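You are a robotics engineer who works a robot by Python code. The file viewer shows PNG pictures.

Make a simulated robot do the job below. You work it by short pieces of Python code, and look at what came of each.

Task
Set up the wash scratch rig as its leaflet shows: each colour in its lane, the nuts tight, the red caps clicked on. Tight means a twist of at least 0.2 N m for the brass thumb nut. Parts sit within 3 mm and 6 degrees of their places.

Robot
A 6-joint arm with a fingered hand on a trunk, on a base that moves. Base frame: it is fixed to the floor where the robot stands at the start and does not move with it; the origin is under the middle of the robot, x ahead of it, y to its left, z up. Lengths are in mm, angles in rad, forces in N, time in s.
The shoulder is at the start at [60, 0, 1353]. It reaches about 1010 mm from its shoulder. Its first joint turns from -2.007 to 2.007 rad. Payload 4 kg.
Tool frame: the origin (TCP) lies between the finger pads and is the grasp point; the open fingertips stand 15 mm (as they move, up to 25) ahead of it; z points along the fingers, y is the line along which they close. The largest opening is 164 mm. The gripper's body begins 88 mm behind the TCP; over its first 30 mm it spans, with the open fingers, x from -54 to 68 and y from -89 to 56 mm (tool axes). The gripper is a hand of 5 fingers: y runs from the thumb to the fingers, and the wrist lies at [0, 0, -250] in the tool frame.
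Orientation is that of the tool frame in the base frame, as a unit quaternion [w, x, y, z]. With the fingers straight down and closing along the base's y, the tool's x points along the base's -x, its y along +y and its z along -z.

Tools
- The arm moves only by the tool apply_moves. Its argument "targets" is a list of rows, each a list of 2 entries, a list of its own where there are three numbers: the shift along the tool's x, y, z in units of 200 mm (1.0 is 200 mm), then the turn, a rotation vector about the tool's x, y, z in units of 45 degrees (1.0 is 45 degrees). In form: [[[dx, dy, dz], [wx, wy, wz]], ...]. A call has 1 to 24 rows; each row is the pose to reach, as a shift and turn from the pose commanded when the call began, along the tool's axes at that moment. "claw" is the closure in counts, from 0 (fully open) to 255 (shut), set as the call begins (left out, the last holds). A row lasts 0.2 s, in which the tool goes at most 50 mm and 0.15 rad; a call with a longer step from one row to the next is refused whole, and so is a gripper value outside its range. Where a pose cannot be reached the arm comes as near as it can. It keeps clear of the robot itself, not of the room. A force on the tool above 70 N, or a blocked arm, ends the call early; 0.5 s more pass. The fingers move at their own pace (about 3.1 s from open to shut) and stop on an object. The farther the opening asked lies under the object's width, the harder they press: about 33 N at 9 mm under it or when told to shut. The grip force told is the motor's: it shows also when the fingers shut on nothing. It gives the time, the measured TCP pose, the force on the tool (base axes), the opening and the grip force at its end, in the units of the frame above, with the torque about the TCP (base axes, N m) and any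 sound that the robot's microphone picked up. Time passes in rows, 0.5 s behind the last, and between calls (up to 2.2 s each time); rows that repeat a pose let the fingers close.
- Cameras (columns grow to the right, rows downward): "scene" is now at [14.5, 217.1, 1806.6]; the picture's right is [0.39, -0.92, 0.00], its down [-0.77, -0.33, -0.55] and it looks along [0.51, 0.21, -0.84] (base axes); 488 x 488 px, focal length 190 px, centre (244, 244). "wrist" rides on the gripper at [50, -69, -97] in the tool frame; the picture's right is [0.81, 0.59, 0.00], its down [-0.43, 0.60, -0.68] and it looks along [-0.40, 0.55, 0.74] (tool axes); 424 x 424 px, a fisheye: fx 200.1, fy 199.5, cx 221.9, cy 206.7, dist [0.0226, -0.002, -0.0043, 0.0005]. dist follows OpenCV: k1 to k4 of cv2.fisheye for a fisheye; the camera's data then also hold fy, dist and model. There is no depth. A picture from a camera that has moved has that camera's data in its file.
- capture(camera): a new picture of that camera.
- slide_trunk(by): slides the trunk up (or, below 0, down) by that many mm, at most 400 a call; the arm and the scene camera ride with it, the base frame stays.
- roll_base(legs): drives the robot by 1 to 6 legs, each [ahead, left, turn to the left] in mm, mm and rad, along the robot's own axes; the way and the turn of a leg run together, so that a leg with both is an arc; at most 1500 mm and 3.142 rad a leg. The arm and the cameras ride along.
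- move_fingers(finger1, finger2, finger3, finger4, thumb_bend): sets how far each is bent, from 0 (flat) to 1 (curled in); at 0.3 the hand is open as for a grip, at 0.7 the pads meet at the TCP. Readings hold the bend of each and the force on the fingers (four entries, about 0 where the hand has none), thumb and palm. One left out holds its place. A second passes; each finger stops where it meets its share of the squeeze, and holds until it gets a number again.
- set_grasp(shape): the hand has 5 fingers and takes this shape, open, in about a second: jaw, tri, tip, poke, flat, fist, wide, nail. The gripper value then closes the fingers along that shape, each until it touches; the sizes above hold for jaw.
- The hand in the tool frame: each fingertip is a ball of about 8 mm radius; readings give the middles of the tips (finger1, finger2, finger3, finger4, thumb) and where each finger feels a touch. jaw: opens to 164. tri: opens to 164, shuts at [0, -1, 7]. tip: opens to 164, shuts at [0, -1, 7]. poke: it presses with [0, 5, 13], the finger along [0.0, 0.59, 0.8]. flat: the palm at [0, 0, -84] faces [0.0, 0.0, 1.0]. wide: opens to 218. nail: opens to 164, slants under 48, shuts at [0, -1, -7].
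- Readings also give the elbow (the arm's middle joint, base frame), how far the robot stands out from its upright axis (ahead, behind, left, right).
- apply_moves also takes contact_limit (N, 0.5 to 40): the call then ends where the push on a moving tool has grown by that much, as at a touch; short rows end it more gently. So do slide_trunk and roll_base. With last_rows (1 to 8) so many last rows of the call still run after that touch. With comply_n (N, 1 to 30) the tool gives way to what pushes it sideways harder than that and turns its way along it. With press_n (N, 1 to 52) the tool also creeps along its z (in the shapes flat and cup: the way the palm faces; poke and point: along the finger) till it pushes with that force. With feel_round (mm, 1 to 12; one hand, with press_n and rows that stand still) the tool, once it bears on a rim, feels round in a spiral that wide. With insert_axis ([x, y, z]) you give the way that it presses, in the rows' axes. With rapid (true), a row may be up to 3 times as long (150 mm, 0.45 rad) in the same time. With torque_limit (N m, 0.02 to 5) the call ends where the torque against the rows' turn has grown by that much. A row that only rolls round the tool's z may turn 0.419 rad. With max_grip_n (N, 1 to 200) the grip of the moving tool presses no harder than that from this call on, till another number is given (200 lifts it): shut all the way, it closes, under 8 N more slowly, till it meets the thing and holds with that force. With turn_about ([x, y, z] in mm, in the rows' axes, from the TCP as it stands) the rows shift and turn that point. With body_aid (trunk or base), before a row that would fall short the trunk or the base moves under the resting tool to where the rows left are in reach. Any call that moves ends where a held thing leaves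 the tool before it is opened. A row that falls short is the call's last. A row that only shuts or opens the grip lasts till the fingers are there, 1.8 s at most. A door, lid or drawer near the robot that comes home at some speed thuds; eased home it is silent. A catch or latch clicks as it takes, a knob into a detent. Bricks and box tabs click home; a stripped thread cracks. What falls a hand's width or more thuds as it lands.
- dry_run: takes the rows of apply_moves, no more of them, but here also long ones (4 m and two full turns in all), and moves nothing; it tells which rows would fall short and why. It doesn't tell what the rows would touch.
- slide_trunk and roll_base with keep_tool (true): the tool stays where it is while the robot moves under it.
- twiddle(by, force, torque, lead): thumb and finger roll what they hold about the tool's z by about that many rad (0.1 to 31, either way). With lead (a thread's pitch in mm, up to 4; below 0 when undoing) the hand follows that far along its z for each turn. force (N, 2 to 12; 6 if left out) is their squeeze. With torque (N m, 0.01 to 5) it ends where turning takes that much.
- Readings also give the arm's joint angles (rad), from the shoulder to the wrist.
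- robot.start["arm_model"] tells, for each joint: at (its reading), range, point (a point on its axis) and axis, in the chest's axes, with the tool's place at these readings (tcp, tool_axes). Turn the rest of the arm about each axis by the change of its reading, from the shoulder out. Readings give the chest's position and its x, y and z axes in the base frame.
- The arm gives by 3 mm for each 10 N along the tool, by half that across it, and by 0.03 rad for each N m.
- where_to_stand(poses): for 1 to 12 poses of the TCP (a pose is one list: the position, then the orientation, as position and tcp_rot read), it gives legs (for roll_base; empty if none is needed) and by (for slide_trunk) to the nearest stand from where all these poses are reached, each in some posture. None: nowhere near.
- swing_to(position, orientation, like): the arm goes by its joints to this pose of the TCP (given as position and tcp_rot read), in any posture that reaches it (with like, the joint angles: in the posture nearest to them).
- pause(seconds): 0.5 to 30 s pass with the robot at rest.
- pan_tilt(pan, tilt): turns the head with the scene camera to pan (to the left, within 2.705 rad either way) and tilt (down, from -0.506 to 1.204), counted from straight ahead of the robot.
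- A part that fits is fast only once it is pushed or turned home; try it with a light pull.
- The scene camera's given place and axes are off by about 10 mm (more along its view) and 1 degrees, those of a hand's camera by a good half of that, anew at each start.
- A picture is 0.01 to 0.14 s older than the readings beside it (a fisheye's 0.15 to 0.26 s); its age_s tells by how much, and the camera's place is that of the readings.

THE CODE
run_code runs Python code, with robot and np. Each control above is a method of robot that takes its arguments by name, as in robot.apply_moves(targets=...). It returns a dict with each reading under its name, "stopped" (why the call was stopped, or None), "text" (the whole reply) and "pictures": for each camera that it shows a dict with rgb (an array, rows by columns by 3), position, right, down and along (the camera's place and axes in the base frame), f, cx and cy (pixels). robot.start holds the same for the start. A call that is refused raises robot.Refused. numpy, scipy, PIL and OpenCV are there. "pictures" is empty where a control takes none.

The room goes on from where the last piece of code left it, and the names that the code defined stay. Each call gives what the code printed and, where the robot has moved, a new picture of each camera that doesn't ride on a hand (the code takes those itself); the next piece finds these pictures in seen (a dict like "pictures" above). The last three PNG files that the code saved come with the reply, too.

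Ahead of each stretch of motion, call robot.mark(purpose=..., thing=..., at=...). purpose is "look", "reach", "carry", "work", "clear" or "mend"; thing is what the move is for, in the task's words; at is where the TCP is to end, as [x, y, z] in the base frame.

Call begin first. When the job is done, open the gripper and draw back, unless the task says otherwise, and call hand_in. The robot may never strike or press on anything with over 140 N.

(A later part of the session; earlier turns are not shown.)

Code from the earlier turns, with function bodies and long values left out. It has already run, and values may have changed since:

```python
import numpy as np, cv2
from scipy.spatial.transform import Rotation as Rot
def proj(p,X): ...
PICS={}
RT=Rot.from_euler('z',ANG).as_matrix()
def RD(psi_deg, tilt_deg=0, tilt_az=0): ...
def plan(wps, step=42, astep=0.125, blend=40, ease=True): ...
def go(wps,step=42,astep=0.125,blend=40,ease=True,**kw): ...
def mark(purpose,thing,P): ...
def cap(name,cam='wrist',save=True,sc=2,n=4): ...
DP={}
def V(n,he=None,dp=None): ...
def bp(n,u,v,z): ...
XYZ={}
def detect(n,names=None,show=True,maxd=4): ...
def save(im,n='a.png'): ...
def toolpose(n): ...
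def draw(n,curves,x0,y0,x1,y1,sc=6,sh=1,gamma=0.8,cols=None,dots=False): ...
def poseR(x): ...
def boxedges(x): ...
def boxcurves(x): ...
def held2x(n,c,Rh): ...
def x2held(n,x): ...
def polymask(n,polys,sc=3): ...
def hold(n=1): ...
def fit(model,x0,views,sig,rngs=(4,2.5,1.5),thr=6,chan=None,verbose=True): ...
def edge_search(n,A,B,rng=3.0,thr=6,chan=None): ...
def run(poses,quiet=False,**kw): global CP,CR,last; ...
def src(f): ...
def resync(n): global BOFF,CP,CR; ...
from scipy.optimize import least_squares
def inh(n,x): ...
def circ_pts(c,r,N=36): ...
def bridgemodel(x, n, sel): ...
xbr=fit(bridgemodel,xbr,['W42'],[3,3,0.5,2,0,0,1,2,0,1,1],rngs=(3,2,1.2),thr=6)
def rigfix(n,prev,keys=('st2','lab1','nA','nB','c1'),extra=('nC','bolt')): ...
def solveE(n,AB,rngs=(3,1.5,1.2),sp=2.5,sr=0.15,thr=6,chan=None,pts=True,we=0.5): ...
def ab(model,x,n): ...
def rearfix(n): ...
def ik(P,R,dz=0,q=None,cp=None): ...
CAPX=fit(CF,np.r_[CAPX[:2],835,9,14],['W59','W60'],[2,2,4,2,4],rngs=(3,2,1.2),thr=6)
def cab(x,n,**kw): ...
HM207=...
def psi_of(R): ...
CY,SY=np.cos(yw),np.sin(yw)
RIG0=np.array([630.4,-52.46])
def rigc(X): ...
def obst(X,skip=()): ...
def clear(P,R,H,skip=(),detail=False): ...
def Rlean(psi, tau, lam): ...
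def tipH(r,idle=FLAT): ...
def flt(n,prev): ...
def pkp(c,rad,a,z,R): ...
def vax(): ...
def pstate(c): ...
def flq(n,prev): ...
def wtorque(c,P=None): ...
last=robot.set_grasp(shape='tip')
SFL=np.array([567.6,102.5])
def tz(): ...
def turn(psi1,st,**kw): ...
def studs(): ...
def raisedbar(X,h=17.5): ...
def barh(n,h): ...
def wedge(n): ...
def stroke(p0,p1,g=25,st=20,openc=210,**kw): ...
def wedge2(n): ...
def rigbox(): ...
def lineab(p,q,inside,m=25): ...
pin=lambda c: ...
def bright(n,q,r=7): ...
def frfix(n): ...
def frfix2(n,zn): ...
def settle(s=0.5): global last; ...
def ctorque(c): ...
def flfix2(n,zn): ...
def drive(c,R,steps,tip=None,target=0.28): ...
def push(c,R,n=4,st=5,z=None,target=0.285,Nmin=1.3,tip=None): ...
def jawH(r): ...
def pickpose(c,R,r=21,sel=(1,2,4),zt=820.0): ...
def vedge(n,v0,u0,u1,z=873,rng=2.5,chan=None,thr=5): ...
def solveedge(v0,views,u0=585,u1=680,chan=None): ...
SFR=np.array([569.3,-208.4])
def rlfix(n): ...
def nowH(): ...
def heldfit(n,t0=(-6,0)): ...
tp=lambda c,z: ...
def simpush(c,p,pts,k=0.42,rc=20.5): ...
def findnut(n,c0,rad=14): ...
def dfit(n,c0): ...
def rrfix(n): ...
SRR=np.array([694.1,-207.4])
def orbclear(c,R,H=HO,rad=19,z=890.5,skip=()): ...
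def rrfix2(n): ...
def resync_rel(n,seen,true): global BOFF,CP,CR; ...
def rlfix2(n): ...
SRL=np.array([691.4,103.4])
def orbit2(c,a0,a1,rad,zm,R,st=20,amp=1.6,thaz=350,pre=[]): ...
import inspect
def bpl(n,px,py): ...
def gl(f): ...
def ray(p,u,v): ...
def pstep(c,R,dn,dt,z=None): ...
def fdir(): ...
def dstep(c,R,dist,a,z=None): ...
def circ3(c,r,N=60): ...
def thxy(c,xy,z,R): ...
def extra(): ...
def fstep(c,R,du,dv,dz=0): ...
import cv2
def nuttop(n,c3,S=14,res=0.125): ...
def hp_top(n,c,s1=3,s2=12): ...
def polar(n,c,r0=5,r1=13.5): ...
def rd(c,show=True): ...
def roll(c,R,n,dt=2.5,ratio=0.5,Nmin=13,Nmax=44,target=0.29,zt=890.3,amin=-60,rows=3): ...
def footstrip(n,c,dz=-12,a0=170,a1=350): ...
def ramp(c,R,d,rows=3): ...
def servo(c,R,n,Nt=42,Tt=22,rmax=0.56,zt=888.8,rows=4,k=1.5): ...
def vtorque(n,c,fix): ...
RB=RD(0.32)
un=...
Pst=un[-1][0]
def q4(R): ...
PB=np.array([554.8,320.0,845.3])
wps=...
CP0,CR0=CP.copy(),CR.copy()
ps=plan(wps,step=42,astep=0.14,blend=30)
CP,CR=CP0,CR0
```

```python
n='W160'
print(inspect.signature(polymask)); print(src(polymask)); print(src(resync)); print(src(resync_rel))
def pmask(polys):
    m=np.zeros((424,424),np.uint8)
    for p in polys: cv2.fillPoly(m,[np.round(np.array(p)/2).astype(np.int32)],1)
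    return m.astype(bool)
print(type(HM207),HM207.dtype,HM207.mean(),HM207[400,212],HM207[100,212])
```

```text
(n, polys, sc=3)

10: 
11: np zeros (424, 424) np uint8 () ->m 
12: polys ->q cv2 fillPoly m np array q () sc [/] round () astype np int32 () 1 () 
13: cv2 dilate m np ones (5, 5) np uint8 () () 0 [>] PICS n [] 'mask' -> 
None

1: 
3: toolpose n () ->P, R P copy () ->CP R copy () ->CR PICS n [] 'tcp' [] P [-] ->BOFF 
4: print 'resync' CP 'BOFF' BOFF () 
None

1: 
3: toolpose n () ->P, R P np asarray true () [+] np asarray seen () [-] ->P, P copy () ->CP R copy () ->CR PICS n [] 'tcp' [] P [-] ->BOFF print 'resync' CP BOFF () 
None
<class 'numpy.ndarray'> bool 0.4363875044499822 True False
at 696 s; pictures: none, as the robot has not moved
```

```python
P170=[[(100,848),(112,600),(120,480),(150,330),(180,290),(200,252),(250,255),(275,278),(320,270),(370,258),(398,285),(395,315),(340,352),(262,368),(268,600),(275,670),(410,675),(412,450),(425,432),(455,432),(470,455),(470,672),(585,672),(590,610),(600,530),(555,460),(515,420),(515,392),(545,376),(575,385),(610,425),(645,490),(680,330),(675,270),(700,220),(695,130),(715,85),(745,62),(800,100),(848,330),(848,848)]]
polymask(n,P170,sc=2); HM170=PICS[n]['mask']
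print(detect(n,['w1','w2','c2','w4'],maxd=5))
solveE(n,[ab(bridgemodel,xbr,n)])
x=fit(bridgemodel,xbr,[n],[2,2,0,0.5,0,0,0,0,0,0.3,0]); print(x)
cur=[circ3(np.r_[xbr[0]-s_*np.sin(np.radians(xbr[3])),xbr[1]+s_,xbr[2]],13.1) for s_ in (-105,-35,35,105)]+boxcurves(xbr[:9])+[circ3(np.array([608.7,369.2,839.5]),22.5),circ3(np.array([616.9,228,839.5]),22.5),circ3(np.array([605.9,294.9,832.5]),9.25)]
save(draw(n,cur,100,40,424,280,sc=3),'a.png')
```

```text
['w1', 'w2', 'c2', 'w4']
W160 TCP [553.35 321.64 881.2 ] rot [-0.08 -0.11  0.2 ] off [-1.45  1.64 -0.1 ] sd [0.12 0.12 0.22] edges 182 0.3 {'w1': 0.2, 'w2': 0.1, 'c2': 0.5, 'w4': 0.2}
x [551.8  348.08 845.44   0.28   0.     0.    41.21 341.06  15.55  13.39
   4.75] sd [0.06 0.1  0.   0.05 0.   0.   0.   0.   0.   0.07 0.  ] [('W160', 182, 0.25)]
[551.8  348.08 845.44   0.28   0.     0.    41.21 341.06  15.55  13.39
   4.75]
at 696 s; pictures: a.png
```

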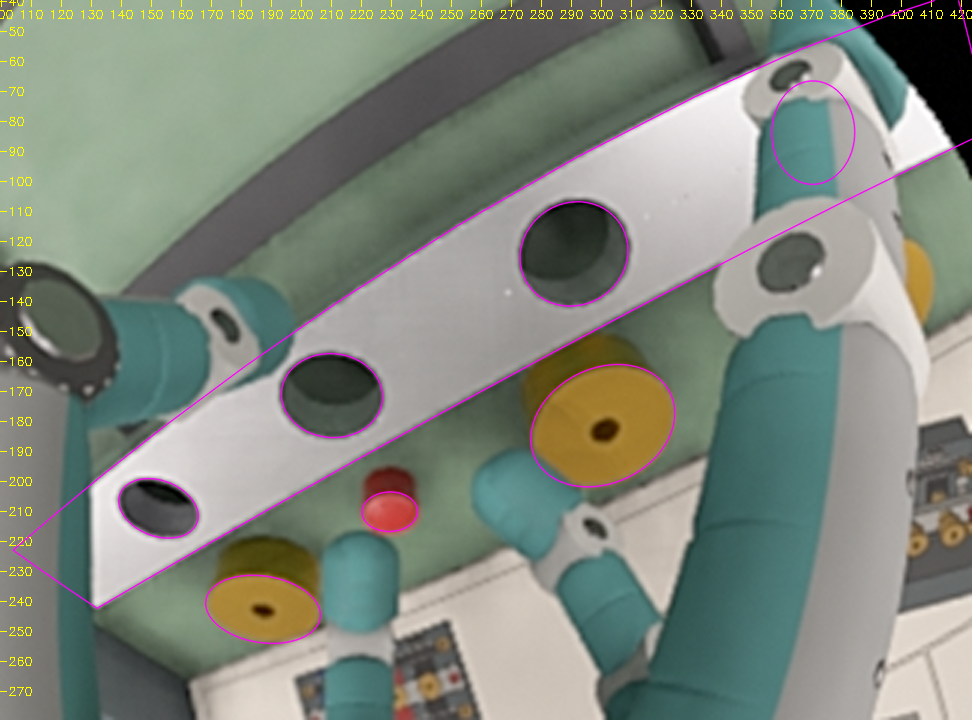

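```python
resync(n)
PB=np.array([555.2,319.5,845.3])
mark('reach','silver bridge',PB)
go([(PB+[0.3,0,18],RB),(PB,RB)],step=12,blend=6,contact_limit=5)
print(last['stopped'],last['finger forces'])
if not last['stopped']:
    run(hold(1),claw=255,max_grip_n=30); print(last['fingertips'],last['touch'],last['finger forces'])
```

```text
resync [553.35 321.64 881.2 ] BOFF [-0.81 -1.28 -2.2 ]
t 697.8  pos [557.69 319.05 843.7 ] err [ 2.49 -0.45 -1.6 ] rerr [-0.2  -0.11 -0.05] F [-0.09  0.63  0.3 ] Tq [-0.02  0.02  0.  ] w 55.7 gf 0.1
None [0.0, 0.0, 0.0, 0.1, 0.1, 0.0]
t 700.1  pos [558.47 320.56 842.7 ] err [ 3.27  1.06 -2.6 ] rerr [-0.31  0.08 -0.05] F [ 0.92  0.38 -0.1 ] Tq [-0.07 -0.05  0.02] w 40.7 gf 30.0
   ['mean force: [0.06, 0.04, 0.17]', 'touch: [[97.9, -27.2, -3.3], [9.9, 14.2, 5.2], [-8.9, 13.4, 4.8], [-94.0, -25.3, -2.6], [0.0, -25.6, 6.1]]']
[[100.2, -33.5, -0.5], [11.1, 19.8, 4.9], [-9.5, 19.1, 5.4], [-97.6, -33.3, 1.5], [0.0, -31.6, 6.7]] [[97.9, -27.2, -3.3], [9.9, 14.2, 5.2], [-8.9, 13.4, 4.8], [-94.0, -25.3, -2.6], [0.0, -25.6, 6.1]] [2.0, 16.0, 15.6, 1.9, 28.2, 0.0]
at 700 s; pictures: scene
```

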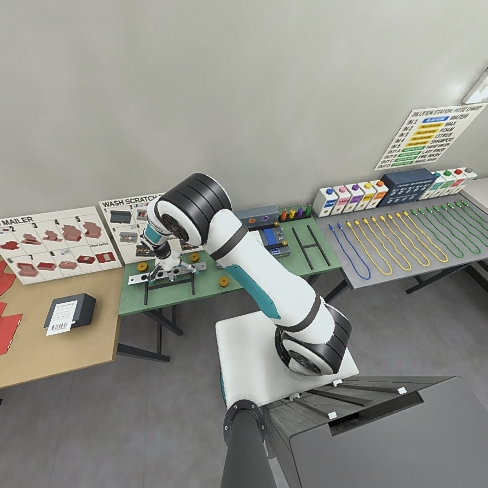

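```python
n='W161'; cap(n,sc=2,save=False)
mark('carry','silver bridge',CP+[0,0,25])
go([(CP+[0,0,25],RB)],step=9)
settle(); print(last['mean force'] if 'mean force' in last else last['ft_force'],last['wrist_torque'],last['fingertips'],last['touch'],last['finger forces'])
n='W162'; cap(n,sc=2)
```

```text
t 701.6  pos [557.41 317.01 869.2 ] err [ 2.21 -2.49 -1.1 ] rerr [-0.45 -0.13 -0.05] F [ 0.82  0.21 -5.3 ] Tq [-0.11 -0.01  0.01] w 40.2 gf 29.9
   ['touch: [[95.6, -26.1, -1.8], [9.5, 13.6, 5.8], [-10.3, 14.3, 5.1], [-93.3, -26.1, -4.5], [0.1, -26.2, 5.4]]']
[-0.38, -0.15, -4.45] [-0.12, -0.1, 0.02] [[96.8, -32.2, 1.3], [10.3, 19.2, 6.3], [-9.9, 19.3, 5.0], [-96.5, -32.9, 2.2], [0.0, -31.6, 6.7]] [[95.1, -26.7, -0.3], [10.2, 14.3, 5.6], [-10.1, 13.8, 5.2], [-92.2, -25.7, -4.3], [0.6, -25.9, 6.7]] [1.8, 16.7, 17.4, 2.3, 29.9, 0.0]
at 702 s; pictures: scene, W162.png
```

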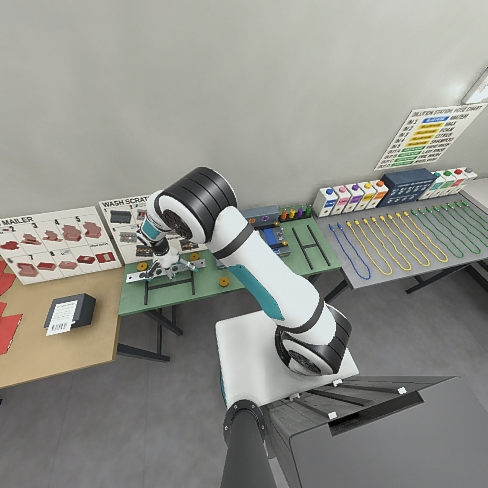

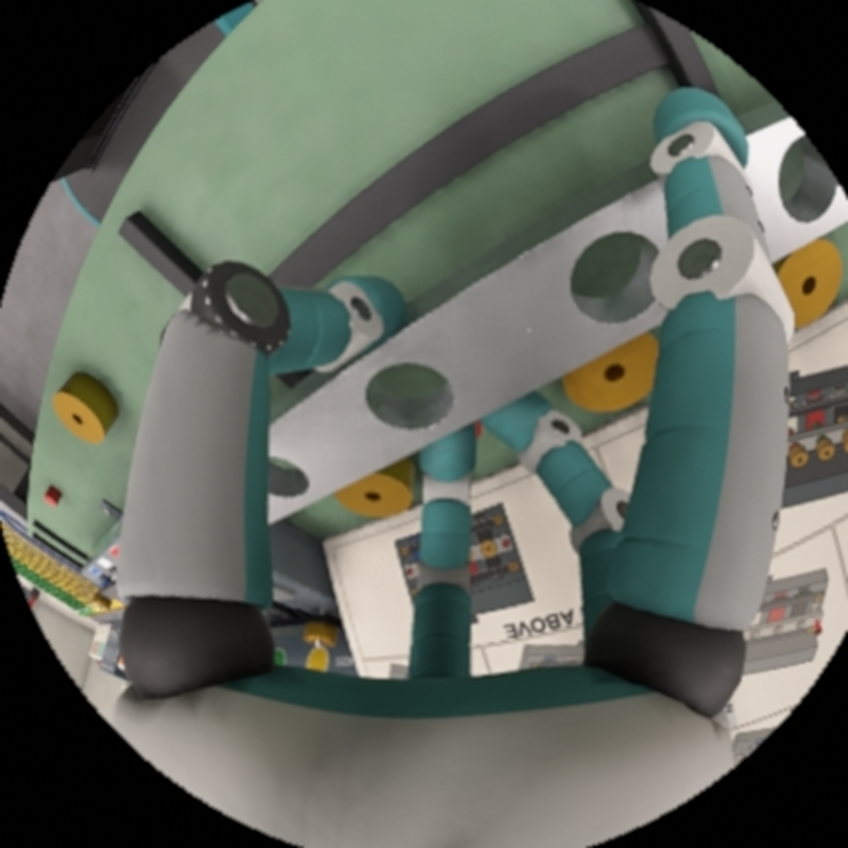

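```python
PBR=[[(100,848),(115,600),(120,480),(160,330),(185,290),(205,258),(255,262),(285,285),(330,282),(375,272),(405,290),(405,330),(345,368),(272,378),(274,600),(275,670),(410,675),(418,450),(425,425),(470,420),(478,455),(472,672),(585,672),(580,560),(550,490),(485,432),(485,410),(530,390),(565,400),(600,450),(635,490),(658,330),(648,270),(665,220),(648,150),(655,105),(690,84),(730,100),(752,160),(775,250),(800,330),(790,480),(770,640),(848,640),(848,848)]]
print(src(inh)); print(src(x2held)); print(src(held2x))
for n in ['W161','W162']:
    polymask(n,PBR,sc=2); HMB=PICS[n]['mask']
    print(detect(n,['w1','w2','w4'],maxd=5,show=False))
    solveE(n,[circ_pts(np.array([461.2,109.1,839.5]),22.5,48),circ_pts(np.array([614.8,468.7,839.5]),22.5,48),circ_pts(np.array([616.9,228,839.5]),22.5,48),circ_pts(np.array([608.7,369.2,839.5]),22.5,48)])
```

```text
2: 
3: toolpose n () ->P, R boxedges x () ->C, Rb R T Rb [@] ->Rh 
4: Rh None None 1 [] np sign Rh (0, 1) [] () [*] ->ax, R T x None 3 P [-] [@] np degrees ax 1 None ax 0 [] [/] () 
None

4: 
5: toolpose n () ->P, R R T x None 3 P [-] [@] R T poseR x () [@] 
None

2: 
3: toolpose n () ->P, R np r_ P, R np asarray c float () [@] [+] Rot from_matrix R, Rh [@] () as_euler 'ZYX' True ('degrees',) [] 
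None
['w1', 'w2', 'w4']
W161 TCP [557.92 320.13 843.5 ] rot [-0.46 -0.14  0.03] off [ 2.72  0.63 -1.8 ] sd [0.21 0.16 0.14] edges 125 0.24 {'w1': 0.5, 'w2': 0.5, 'w4': 0.8}
['w1', 'w2', 'w4']
W162 TCP [557.41 318.44 870.44] rot [-0.53 -0.19  0.14] off [ 2.21 -1.06  0.14] sd [0.18 0.17 0.13] edges 116 0.22 {'w1': 0.4, 'w2': 0.2, 'w4': 0.5}
at 702 s; pictures: none, as the robot has not moved
```

```python
print(src(boxedges)); print(src(poseR))
def brfit(n,x0):
    x=fit(bridgemodel,x0,[n],[3,3,2,1.5,2,2,0,0,0,0,0],rngs=(5,3,1.5,1.2),thr=4)
    c,Rh=x2held(n,x); print('  held c',c,'ends z',[round(float((x[:3]+poseR(x)@np.array([0,s_,0]))[2]),1) for s_ in (-155,155)])
    return x,c,Rh
xb0=xbr.copy(); xb0[9]=13.3
x1,cH,RH=brfit('W161',xb0)
x0=np.r_[held2x('W162',cH,RH),xb0[6:]]
x2,cH2,RH2=brfit('W162',x0)
print(np.degrees(Rot.from_matrix(RH2@RH.T).as_rotvec()))
def brcur(x):
    R=poseR(x); cur=list(boxcurves(x[:9]))
    for s_,r_ in [(-155,5.2),(-105,13.3),(-35,13.3),(35,13.3),(105,13.3),(155,5.2)]:
        cur.append(x[:3]+circ3(np.array([0,s_,0]),r_)@R.T)
    return cur
save(draw('W162',brcur(x2),100,40,424,280,sc=3),'a.png')
```

```text
45: 
47: x 6 9 ->a, b ->t poseR x () ->R np array 0 t z sx sy ->z ((1, 1), (-1, 1), (-1, -1), (1, -1)) ->sx, sy sx, a [*] 2 [/] sy, b [*] 2 [/] z ->sy ->sx ->z () ->c 
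48: x None 3 c, R T [@] [+] R ->sy ->sx ->z 
None

44: Rot from_euler 'ZYX' x 3 6 True ('degrees',) as_matrix () 
None
x [551.76 347.94 845.38   0.31   1.54  -0.04  41.21 341.06  15.55  13.3
   4.75] sd [0.09 0.11 0.14 0.09 0.27 0.11 0.   0.   0.   0.   0.  ] [('W161', 145, 0.18)]
  held c [27.83 -5.99 -2.11] ends z [845.5, 845.3]
x [551.06 346.44 871.22   0.44   1.96  -1.45  41.21 341.06  15.55  13.3
   4.75] sd [0.1  0.12 0.15 0.09 0.28 0.12 0.   0.   0.   0.   0.  ] [('W162', 145, 0.19)]
  held c [28.03 -6.11 -1.05] ends z [875.1, 867.3]
[ 0.47 -1.34 -0.07]
at 702 s; pictures: a.png
```

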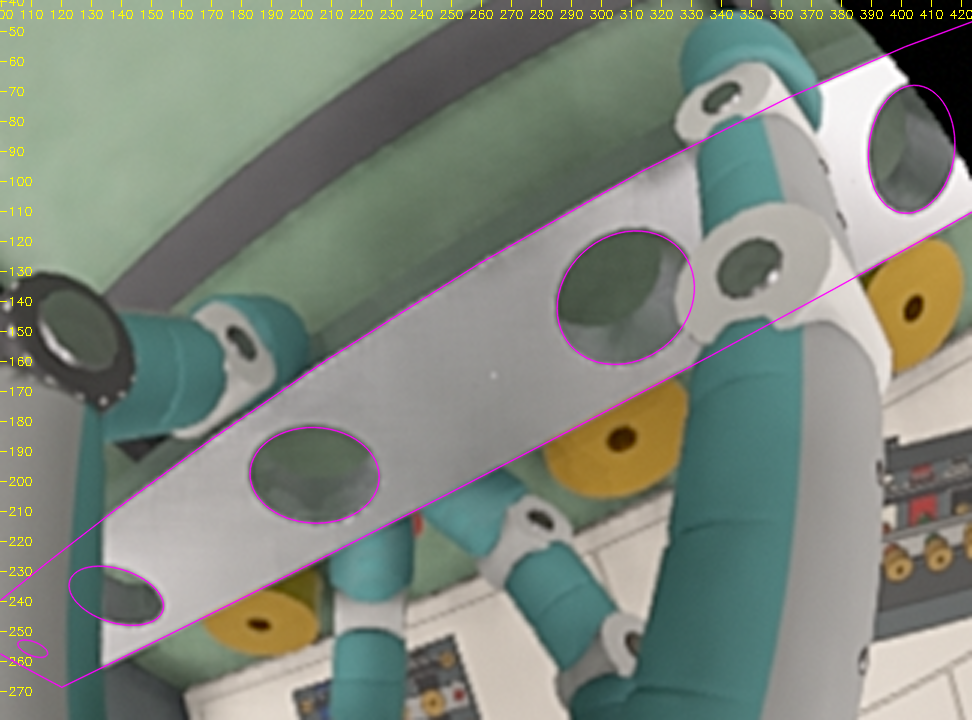

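```python
resync('W162')
PLp=np.array([629.4,102.5]); PRp=np.array([631.7,-207.6]); MIDp=(PLp+PRp)/2
yawp=np.degrees(np.arctan2(PRp[0]-PLp[0],PLp[1]-PRp[1])); print(MIDp,yawp)
def brpose(xy,ztop,yaw,roll,tilt,c,Rh):
    Rb=Rot.from_euler('ZYX',[yaw,roll,tilt],degrees=True).as_matrix(); R=Rb@Rh.T
    return np.r_[xy,ztop]-R@c,R
Ph,Rhov=brpose(MIDp,925.4+15.5+8,yawp,1.0,-0.4,cH2,RH2); print(Ph,psi_of(Rhov))
wps=[(np.array([560,312,955.]),Rhov),(np.array([632,-20,962.]),Rhov),(Ph+[0,0,9],Rhov),(Ph,Rhov)]
ps=plan(wps,step=36,blend=25)
for P_,R_ in ps:
    Rb=R_@RH2; Xc=P_+R_@cH2
    pts=np.array([Xc+Rb@np.array([a,b,-15.5]) for a in (-20,0,20) for b in np.linspace(-170,170,69)])
    D=obst(pts,('bridge',)); k_=min(D,key=lambda k:D[k].min()); print(P_,k_,round(float(D[k_].min()),1))
mark('carry','silver bridge',Ph)
run(ps); settle(); print(last['touch'],last['finger forces'])
n='W163'; cap(n,sc=2)
```

```text
resync [557.41 318.44 870.44] BOFF [ 0.14 -1.4  -1.34]
[630.55 -52.55] 0.42495284259965693
[636.89 -80.53 947.71] 0.40856777973240943
[557.83 317.4  884.15] w2 32.7
[558.67 315.31 911.58] deck 58.3
[560.41 309.48 945.07] nutFL 66.0
[567.11 279.2  955.69] nutFL 55.3
[574.4  245.59 956.4 ] post 38.5
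[581.69 211.98 957.11] post 32.7
[588.98 178.37 957.82] post 27.3
[596.27 144.77 958.53] post 23.0
[603.56 111.16 959.23] post 20.3
[610.85  77.55 959.94] post 19.8
[618.13  43.94 960.65] post 20.2
[625.42  10.33 961.36] post 21.0
[631.66 -23.48 961.2 ] post 20.7
[635.04 -57.61 958.71] post 18.0
[636.66 -77.77 954.95] post 14.1
[636.89 -80.53 947.71] post 6.8
t 706.1  pos [633.43 -80.96 942.7 ] err [-3.46 -0.43 -5.01] rerr [ 0.39  0.48 -0.29] F [-0.44 -0.55 -5.  ] Tq [-0.11 -0.03  0.  ] w 40.5 gf 29.8
   ['touch: [[95.3, -27.6, -1.4], [12.6, 13.3, 6.3], [-11.0, 13.0, 6.3], [-92.1, -26.1, -5.1], [0.2, -27.4, 5.9]]']
[[94.3, -26.3, -1.1], [12.1, 13.1, 6.5], [-11.6, 13.2, 6.6], [-91.4, -26.5, -4.6], [-0.2, -27.1, 5.4]] [2.1, 18.4, 18.7, 2.7, 32.1, 0.1]
at 707 s; pictures: scene, W163.png
```

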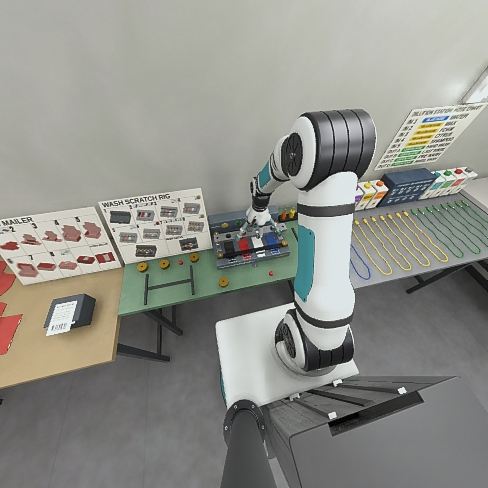

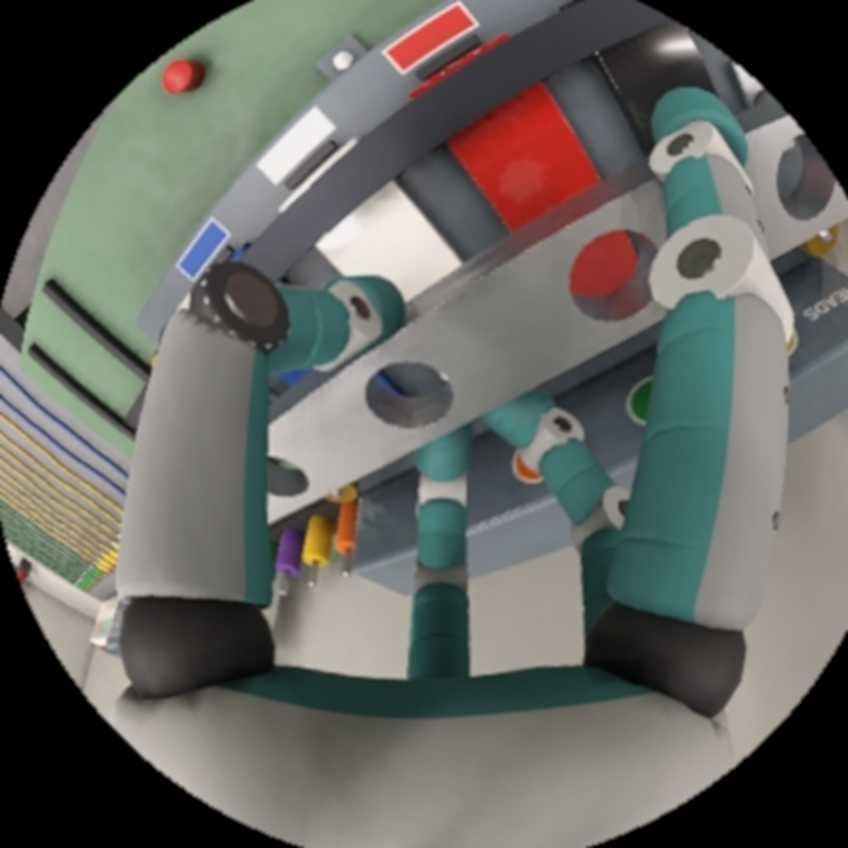

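```python
print(src(rigfix)); print(src(rrfix2)); print(src(rearfix)); print(src(detect)); print(src(solveE))
```

```text
9: 
10: DP prev [] copy () DP n -> 
11: detect n list keys () 5 ('names', 'maxd') ->got 
12: ('FL', 'FR', 'RL', 'RR') ->k 
13: enumerate (871, 881) (883, 893) () ->j ->z0, z1 
14: prev, k j LOBS in IF_TRUE 
15: ridge n, k z0, z1 () ->b 
16: b IF_NOT_NONE b LOBS n, k j -> got append k () 
17: print got () 
None

2: 
3: HMO_ PICS n [] 'mask' -> 
4: print detect n ('lab3', 'lab1', 'c1') 5 ('names', 'maxd') ' ' ('end',) 
5: solveE n circ_pts np r_ (631.7, -207.6, 925.4) [] 4.3 24 () circ_pts np r_ SFR 892.4 [] 12.65 48 () circ_pts np r_ (631.7, -207.6, 898.5) [] 8.8 24 () cab CAPX n 'full' True ('top', 'bot') (4, 2, 1.2) ('rngs',) 
None

7: 
8: print detect n 'st3' 'g110' 3 ('names', 'maxd') ' ' ('end',) solve1 n 1.5 ('sp',) 
9: print detect n 'st3' 'g110' 3 ('names', 'maxd') ' ' ('end',) 
10: addridge n (868, 875) (876, 883) (885, 892) ('RL', 'FR') () solve1 n 3 ('sp',) 
11: toolpose n () ->P, R np r_ P, R np array (-1.2, -2.4, 2.25) () [@] [+] 0.4 -15 -0.5 19.45 340 7.85 [] ->x0 
12: fit allmodel x0, n (3, 0, 0.5, 2, 8, 2, 0.2, 0, 0) (4, 2, 1.2) 4 ('rngs', 'thr') ->x print inh n, x () 'bottom' P, R cR [@] [+] () 
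13: save draw n boxcurves x () cv [+] 0 0 424 330 3 0.6 ('sc', 'gamma') 'a.png' () x 
None

56: 
57: ->got 
58: FEAT items () ->k, f 
59: names IF_FALSE k, names in IF_FALSE 
60: XYZ get k, f 0 [] () ->X0 blob n, X0 f 1 None ->b 
61: b IF_NOT_NONE np linalg norm b 1 [] X0 [-] () maxd [bool(<)] IF_TRUE 
62: b 0 [] OBS setdefault k () n -> got append k () 
63: got 
None

2: 
3: pts IF_FALSE OBS k ->k n OBS k [] in IF_TRUE k XYZ in IF_TRUE len OBS k [] () 3 [bool(>=)] IF_TRUE k ->k ->ks LOBS q ->q, q 0 [] n [bool(==)] IF_TRUE q 1 [] LOBS q [] None 3 [+] ->q ->lo 
4: np array ks k ->k XYZ k [] ->k () reshape -1 3 () ->X np array ks k ->k OBS k [] n [] ->k () reshape -1 2 () ->ob 
5: np array (1, 1, 1, 0.01, 0.01, 0.01) () ->S DP setdefault n np zeros 6 () () 
6: np vstack AB a b ->a, b a ->b ->a () ->A np vstack AB a b ->a, b b ->b ->a () ->B 
7: rngs ->rng 
8: edge_search n A, B rng thr, chan () ->e ->nn ->ok e ok [] nn ok [] A ok [] ->e ->nn ->Ao 
9: (False,) Ao S X e lo n nn ob rng sp sr we <code object res at 0x55c8e3d99870, file "code110", line 9> ->res 
17: least_squares res DP n [] S [/] () ->s s x S [*] DP n -> 
18: np sqrt np diag np linalg inv s jac T s jac [@] () () () ->sd res s x True () ->rr ->re_ 2 len ks () [*] ->m toolpose n () ->P ->R e solveE ->e 
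19: print n 'TCP' P 'rot' np degrees Rot from_matrix R PICS n [] 'cr' [] T [@] () as_rotvec () () 'off' P PICS n [] 'cp' [] [-] 'sd' sd None 3 'edges' len re_ () np median np abs re_ () () round 2 () zip ks rr None m reshape -1 2 () () k q ->k, q k round float np linalg norm q () () 1 () ->q ->k () ->k ->q ->k ->k ->b ->a ->b ->a ->q ->k 
None
at 707 s; pictures: none, as the robot has not moved
```

```python
print(src(rigc)); print(src(fit)); print(src(edge_search)); print(src(circ_pts)); print({k:np.round(v,1) for k,v in XYZ.items() if k.startswith('lab') or k.startswith('st') or k=='c1'})
n='W163'; PICS[n]['mask']=HMB
print(detect(n,['lab0','lab1','lab2','lab3','c1'],maxd=7))
solveE(n,[cab(CAPX,n,top='full',bot=True)],rngs=(4,2,1.2))
for p_ in [(387/2,50/2),(460/2,3/2),(478/2,25/2),(402/2,73/2),(257/2,167/2),(315/2,106/2),(334/2,126/2),(276/2,183/2),(177/2,263/2),(215/2,218/2),(231/2,232/2),(193/2,281/2)]:
    print(bp(n,p_[0]-0.25,p_[1]-0.25,865.0))
```

```text
32: 
33: X Ellipsis None 2 [] RIG0 [-] ->d np stack d (Ellipsis, 0) [] CY [*] d (Ellipsis, 1) [] SY [*] [+] d (Ellipsis, 0) [] SY [*] d (Ellipsis, 1) [] CY [*] [+] X (Ellipsis, 2) [] -1 () 
None

2: 
3: np array x0 float () ->x0 x0 copy () ->x np array sig float () ->sig sig 0 [>] ->fr 
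4: list rngs () rngs -1 [] [+] ->rng 
5: ->data rng, rngs -1 [] [bool(>)] IF_FALSE max 0.35 rng 2.5 [/] () 0.4 ->sc 
6: views ->n 
7: model x n None () ->sel model x n, sel () ->A, B edge_search n, A B, rng thr, chan () ->e, nn ->ok data append n, sel e, ok [] nn, ok [] ok V n () () 
8: (False,) data fr model sc sig x x0 <code object res at 0x55c8e2047860, file "code53", line 8> ->res 
15: least_squares res x fr [] () ->s_ s_ x x fr -> 
16: np zeros len x () () ->sd np sqrt np diag np linalg inv s_ jac T s_ jac [@] () () () sd fr -> 
17: data fit ->data sd fit ->sd 
18: verbose IF_FALSE print 'x' x 'sd' sd zip data res s_ x True () () d r ->d ->r d 0 [] len r () len r () IF_FALSE round float np median np abs r () () () 2 () None ->r ->d () 
19: x ->r ->d 
None

2: 
3: pj n, A () ->a pj n, B () ->b, b a [-] ->t, t np linalg norm t 1 ('axis',) None None None [] 1e-09 [+] [/=] ->t np stack t None None 1 [] t None None 0 [] 1 () ->nn 
4: np arange rng 0.5 [-] rng 0.51 [+] 0.125 () ->ss, a None None None [] ss None None None None [] nn None None None [] [*] [+] ->uv 
5: sample spl n () uv () sample spl n () uv, t None None None [] 0.7 [*] [+] () [+] sample spl n () uv, t None None None [] 0.7 [*] [-] () [+] 3 [/] ->pr 
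6: callable chan () IF_FALSE chan pr () (Ellipsis, None) [] ->pr 
7: chan IF_NONE pr np array chan float () [@] (Ellipsis, None) [] ->pr 
8: np linalg norm pr None None 8 None [] pr None None None -8 [] [-] 2 ('axis',) ->g, ss 4 -4 ->sc 
9: g np exp -0.5 sc, rng 1.2 [*] [/] 2 [**] [*] () [*] ->gw, gw argmax 1 () ->i np arange len a () () ->N 
10: range 6 () ->_ 
11: np minimum i 1 [+] len sc () 1 [-] () ->ip np maximum i 1 [-] 0 () ->im np where g N ip [] g N i [] [>] ip np where g N im [] g N i [] [>] im i () () ->i 
12: g N i [] thr [>] i 0 [>] [&] i len sc () 1 [-] [<] [&] np hypot a None None 0 [] 221.9 [-] a None None 1 [] 206.7 [-] () 224 [<] [&] a min 1 () 3 [>] [&] a max 1 () 420 [<] [&] ->ok 
13: PICS n [] get 'mask' () ->m 
14: m IF_NONE ok m np clip a None None 1 [] round () astype int () 0 423 () np clip a None None 0 [] round () astype int () 0 423 () [] [&=] ->ok 
15: a, sc i [] None None None [] nn [*] [+] nn ok 
None

2: 
3: np linspace 0 2 np pi [*] N False ('endpoint',) ->a np c_ c 0 [] r np cos a () [*] [+] c 1 [] r np sin a () [*] [+] np full N, c 2 [] () [] ->A np c_ c 0 [] r np cos a 0.02 [+] () [*] [+] c 1 [] r np sin a 0.02 [+] () [*] [+] np full N, c 2 [] () [] ->B, A B 
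None
{'st0': array([730.6,  53.1, 899.4]), 'st1': array([730.9, -16.9, 899.5]), 'st2': array([731.2, -87. , 899.5]), 'st3': array([ 731.8, -156.7,  899.3]), 'lab1': array([540.9, -18.1, 864.5]), 'lab3': array([ 541.7, -158. ,  864.1]), 'c1': array([ 458.6, -115.7,  831.1])}
['lab3']
W163 TCP [633.3  -82.26 942.86] rot [ 0.38  0.35 -0.35] off [-3.59 -1.73 -4.85] sd [0.37 0.54 0.65] edges 128 0.08 {'lab3': 0.1}
[535.83 -34.43 865.  ]
[535.88  -0.93 865.  ]
[547.42  -1.05 865.  ]
[547.19 -35.98 865.  ]
[ 536.44 -106.25  865.  ]
[535.14 -70.15 865.  ]
[547.02 -70.06 865.  ]
[ 547.86 -105.18  865.  ]
[ 535.66 -173.45  865.  ]
[ 537.3  -138.83  865.  ]
[ 547.89 -138.24  865.  ]
[ 548.56 -174.99  865.  ]
at 707 s; pictures: none, as the robot has not moved
```

```python
print(RIG0,np.degrees(np.arctan2(SY,CY)))
cy_,sy_=np.cos(np.radians(yawp)),np.sin(np.radians(yawp)); RRIG=np.array([[cy_,-sy_,0],[sy_,cy_,0],[0,0,1]]); ORIG=np.r_[MIDp,0]
r2t=lambda X: ORIG+np.asarray(X,float)@RRIG.T
t2r=lambda X: (np.asarray(X,float)-ORIG)@RRIG
print([t2r(np.r_[s_,0])[:2] for s_ in (SFL,SFR,SRL,SRR)])
def rectAB(c,a,b,z,na=3,nb=8):
    A=[];B=[]
    for sgn in (-1,1):
        for w in np.linspace(-0.8,0.8,nb): A.append([c[0]+sgn*a,c[1]+w*b,z]); B.append([c[0]+sgn*a,c[1]+w*b+0.1,z])
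        for w in np.linspace(-0.55,0.55,na): A.append([c[0]+w*a,c[1]+sgn*b,z]); B.append([c[0]+w*a+0.1,c[1]+sgn*b,z])
    return np.array(A),np.array(B)
# geometry g: label u, a, b, z, dv, post r top, post z, shoulder r, shoulder z, nut r, nut z, disc u, disc z, disc r
G0=np.array([-89.3,5.2,17.0,865,0,4.3,925.4,8.8,898.5,12.65,892.7,100.5,899.4,12.0])
def rigAB(g,parts):
    AB=[]
    for p in parts:
        if p[0]=='lab': AB.append(rectAB((g[0],p[1]+g[4]),g[1],g[2],g[3]))
        if p[0]=='post': AB.append(circ_pts(np.array([0,p[1],g[6]]),g[5],16)); 
        if p[0]=='sh': AB.append(circ_pts(np.array([0,p[1],g[8]]),g[7],20))
        if p[0]=='nut': AB.append(circ_pts(np.array([p[1],p[2],g[10]]),g[9],32))
        if p[0]=='disc':
            a=np.linspace(0,2*np.pi,24,endpoint=False); f=lambda a:np.c_[np.full(24,g[11]),p[1]+g[13]*np.cos(a),g[12]+g[13]*np.sin(a)]
            AB.append((f(a),f(a+0.02)))
    return r2t(np.vstack([a for a,b in AB])),r2t(np.vstack([b for a,b in AB]))
def showrig(n,g,parts,box=(0,0,424,330),sc=3,name='a.png'):
    A,B=rigAB(g,parts); save(draw(n,[np.array([a,a+(b-a)/np.linalg.norm(b-a)*1.0]) for a,b in zip(A,B)],*box,sc=sc),name)
PA=[('lab',35),('lab',-35),('lab',-105),('nut',62,155),('nut',62,-155),('disc',35),('disc',-35),('disc',105)]
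showrig('W163',G0,PA)
PBt=[('lab',35),('lab',-35),('lab',-105),('post',-155.05),('sh',-155.05),('nut',-62,-155),('nut',62,-155),('disc',-105),('disc',-35)]
showrig('W156',G0,PBt,name='b.png')
```

```text
[630.4  -52.46] 0.46
[array([-61.8 , 155.51]), array([ -62.4 , -155.39]), array([ 62.  , 155.49]), array([  62.4 , -155.32])]
at 707 s; pictures: a.png, b.png
```

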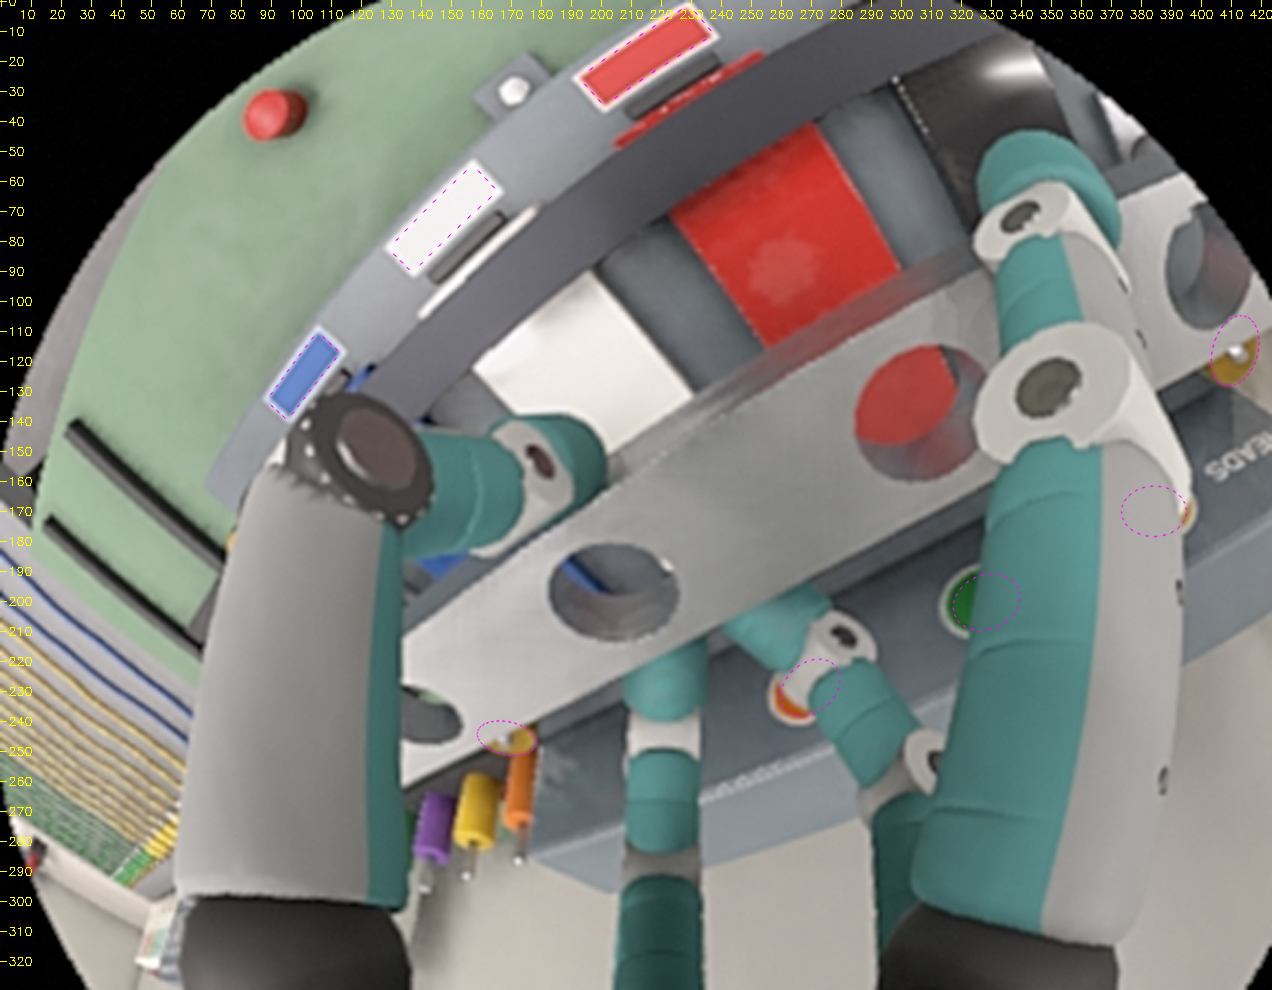

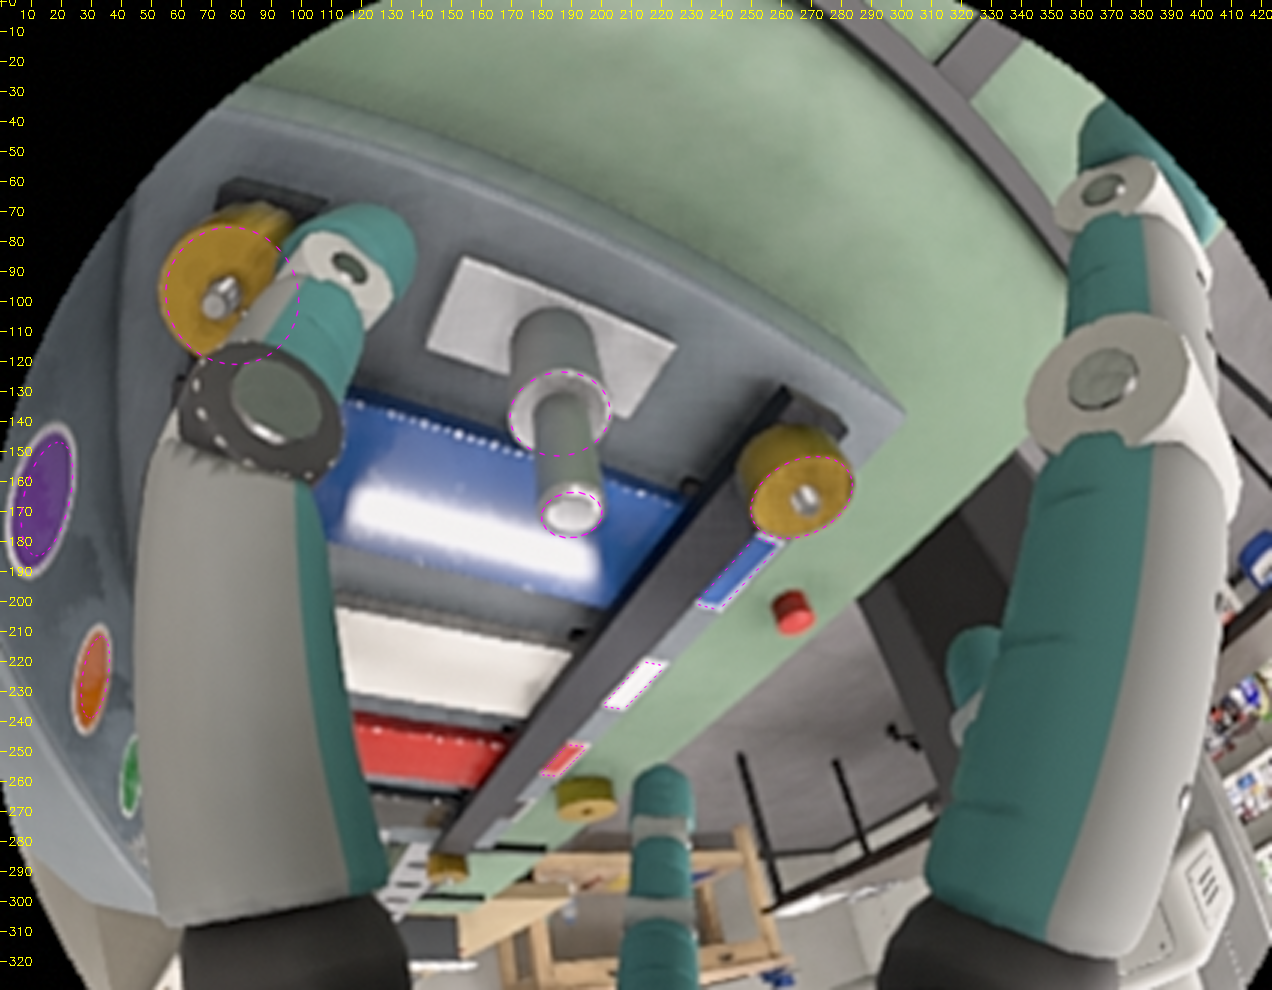

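```python
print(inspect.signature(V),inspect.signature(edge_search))
G0=np.array([-89.3,6.2,18.0,865,0,4.6,925.4,8.8,898.5,12.65,892.7,100.5,899.4,14.5])
GS=np.array([1,0.5,0.5,0.7,0.15,0.4,0.5,0.3,0.4,0.2,0.4,1,1,1.0])
SD=np.array([1,1,1,0.01,0.01,0.01])
def bundle(views,g0,rngs=(2,1.3,1.0),sp=3,sr=0.3):
    g=g0.copy(); ns=list(views)
    for rng in rngs:
        data=[]
        for n in ns:
            A,B=rigAB(g,views[n]); e,nn,ok=edge_search(n,A,B,rng,6,None); data.append((e[ok],nn[ok],ok))
        def res(x,split=False):
            g_=x[:len(g0)]; out=[]
            for i,n in enumerate(ns):
                dp=x[len(g0)+6*i:len(g0)+6*i+6]; A,_=rigAB(g_,views[n]); e,nn,ok=data[i]
                r=((proj(V(n,None,dp*SD),A[ok]@RT.T)-e)*nn).sum(1)
                if split: out.append(r); continue
                out.append(np.sign(r)*np.sqrt(np.log1p((r/0.4)**2))); out.append(dp[:3]/sp); out.append(dp[3:]/sr/1.745)
            if split: return out
            out.append((g_-G0)/GS); return np.concatenate(out)
        x0=np.r_[g,np.concatenate([DP[n]/SD for n in ns])]
        s_=least_squares(res,x0,max_nfev=25); g=s_.x[:len(g0)]
        for i,n in enumerate(ns): DP[n]=s_.x[len(g0)+6*i:len(g0)+6*i+6]*SD
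    sd=np.sqrt(np.diag(np.linalg.inv(s_.jac.T@s_.jac)))
    print('g',g,'\nsd',sd[:len(g0)])
    for i,(n,r) in enumerate(zip(ns,res(s_.x,True))):
        P,R=toolpose(n)[:2]; print(n,len(r),round(float(np.median(abs(r))),2),'TCP',P,'rot',np.degrees(Rot.from_matrix(R@PICS[n]['cr'].T).as_rotvec()),'dp',DP[n]/SD,'sd',sd[len(g0)+6*i:len(g0)+6*i+6])
    return g
PB0=[('lab',35),('lab',-35),('lab',-105),('post',-155.05),('sh',-155.05),('nut',-62,-155.05),('nut',62,-155.05)]
PICS['W163']['mask']=HMB|pmask([[(265,430),(660,150),(848,100),(848,225),(265,530)]])
views={'W146':PB0,'W148':PB0,'W151':PB0+[('disc',-105)],'W155':PB0+[('disc',-105)],'W147':PB0[:-1]+[('disc',-105)],'W156':PB0+[('disc',-105),('disc',-35)],'W163':PA}
Gf=bundle(views,G0)
showrig('W163',Gf,PA)
```

```text
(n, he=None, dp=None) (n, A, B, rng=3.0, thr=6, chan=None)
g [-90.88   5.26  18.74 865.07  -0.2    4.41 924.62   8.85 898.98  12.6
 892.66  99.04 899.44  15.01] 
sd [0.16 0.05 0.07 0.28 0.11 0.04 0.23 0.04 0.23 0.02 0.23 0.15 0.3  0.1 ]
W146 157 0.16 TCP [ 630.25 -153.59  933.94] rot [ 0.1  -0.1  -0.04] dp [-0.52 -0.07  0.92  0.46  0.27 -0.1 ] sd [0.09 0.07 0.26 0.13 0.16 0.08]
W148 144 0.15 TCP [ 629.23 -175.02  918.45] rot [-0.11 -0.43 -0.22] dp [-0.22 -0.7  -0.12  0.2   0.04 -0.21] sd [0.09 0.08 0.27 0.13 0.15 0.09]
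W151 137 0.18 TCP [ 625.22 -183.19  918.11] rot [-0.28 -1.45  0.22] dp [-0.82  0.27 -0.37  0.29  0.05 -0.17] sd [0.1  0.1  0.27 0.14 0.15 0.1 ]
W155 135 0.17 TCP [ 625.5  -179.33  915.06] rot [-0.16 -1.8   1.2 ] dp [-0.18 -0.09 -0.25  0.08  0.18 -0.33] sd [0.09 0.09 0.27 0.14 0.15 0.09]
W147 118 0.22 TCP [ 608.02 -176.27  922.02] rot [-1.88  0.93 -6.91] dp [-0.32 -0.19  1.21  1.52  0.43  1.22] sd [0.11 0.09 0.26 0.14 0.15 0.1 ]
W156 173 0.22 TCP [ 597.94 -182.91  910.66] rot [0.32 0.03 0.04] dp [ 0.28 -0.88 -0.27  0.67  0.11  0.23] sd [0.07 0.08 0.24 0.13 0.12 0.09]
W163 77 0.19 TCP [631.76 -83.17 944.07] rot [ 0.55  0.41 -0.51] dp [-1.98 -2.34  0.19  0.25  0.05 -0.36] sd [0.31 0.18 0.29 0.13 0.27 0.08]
at 707 s; pictures: a.png
```

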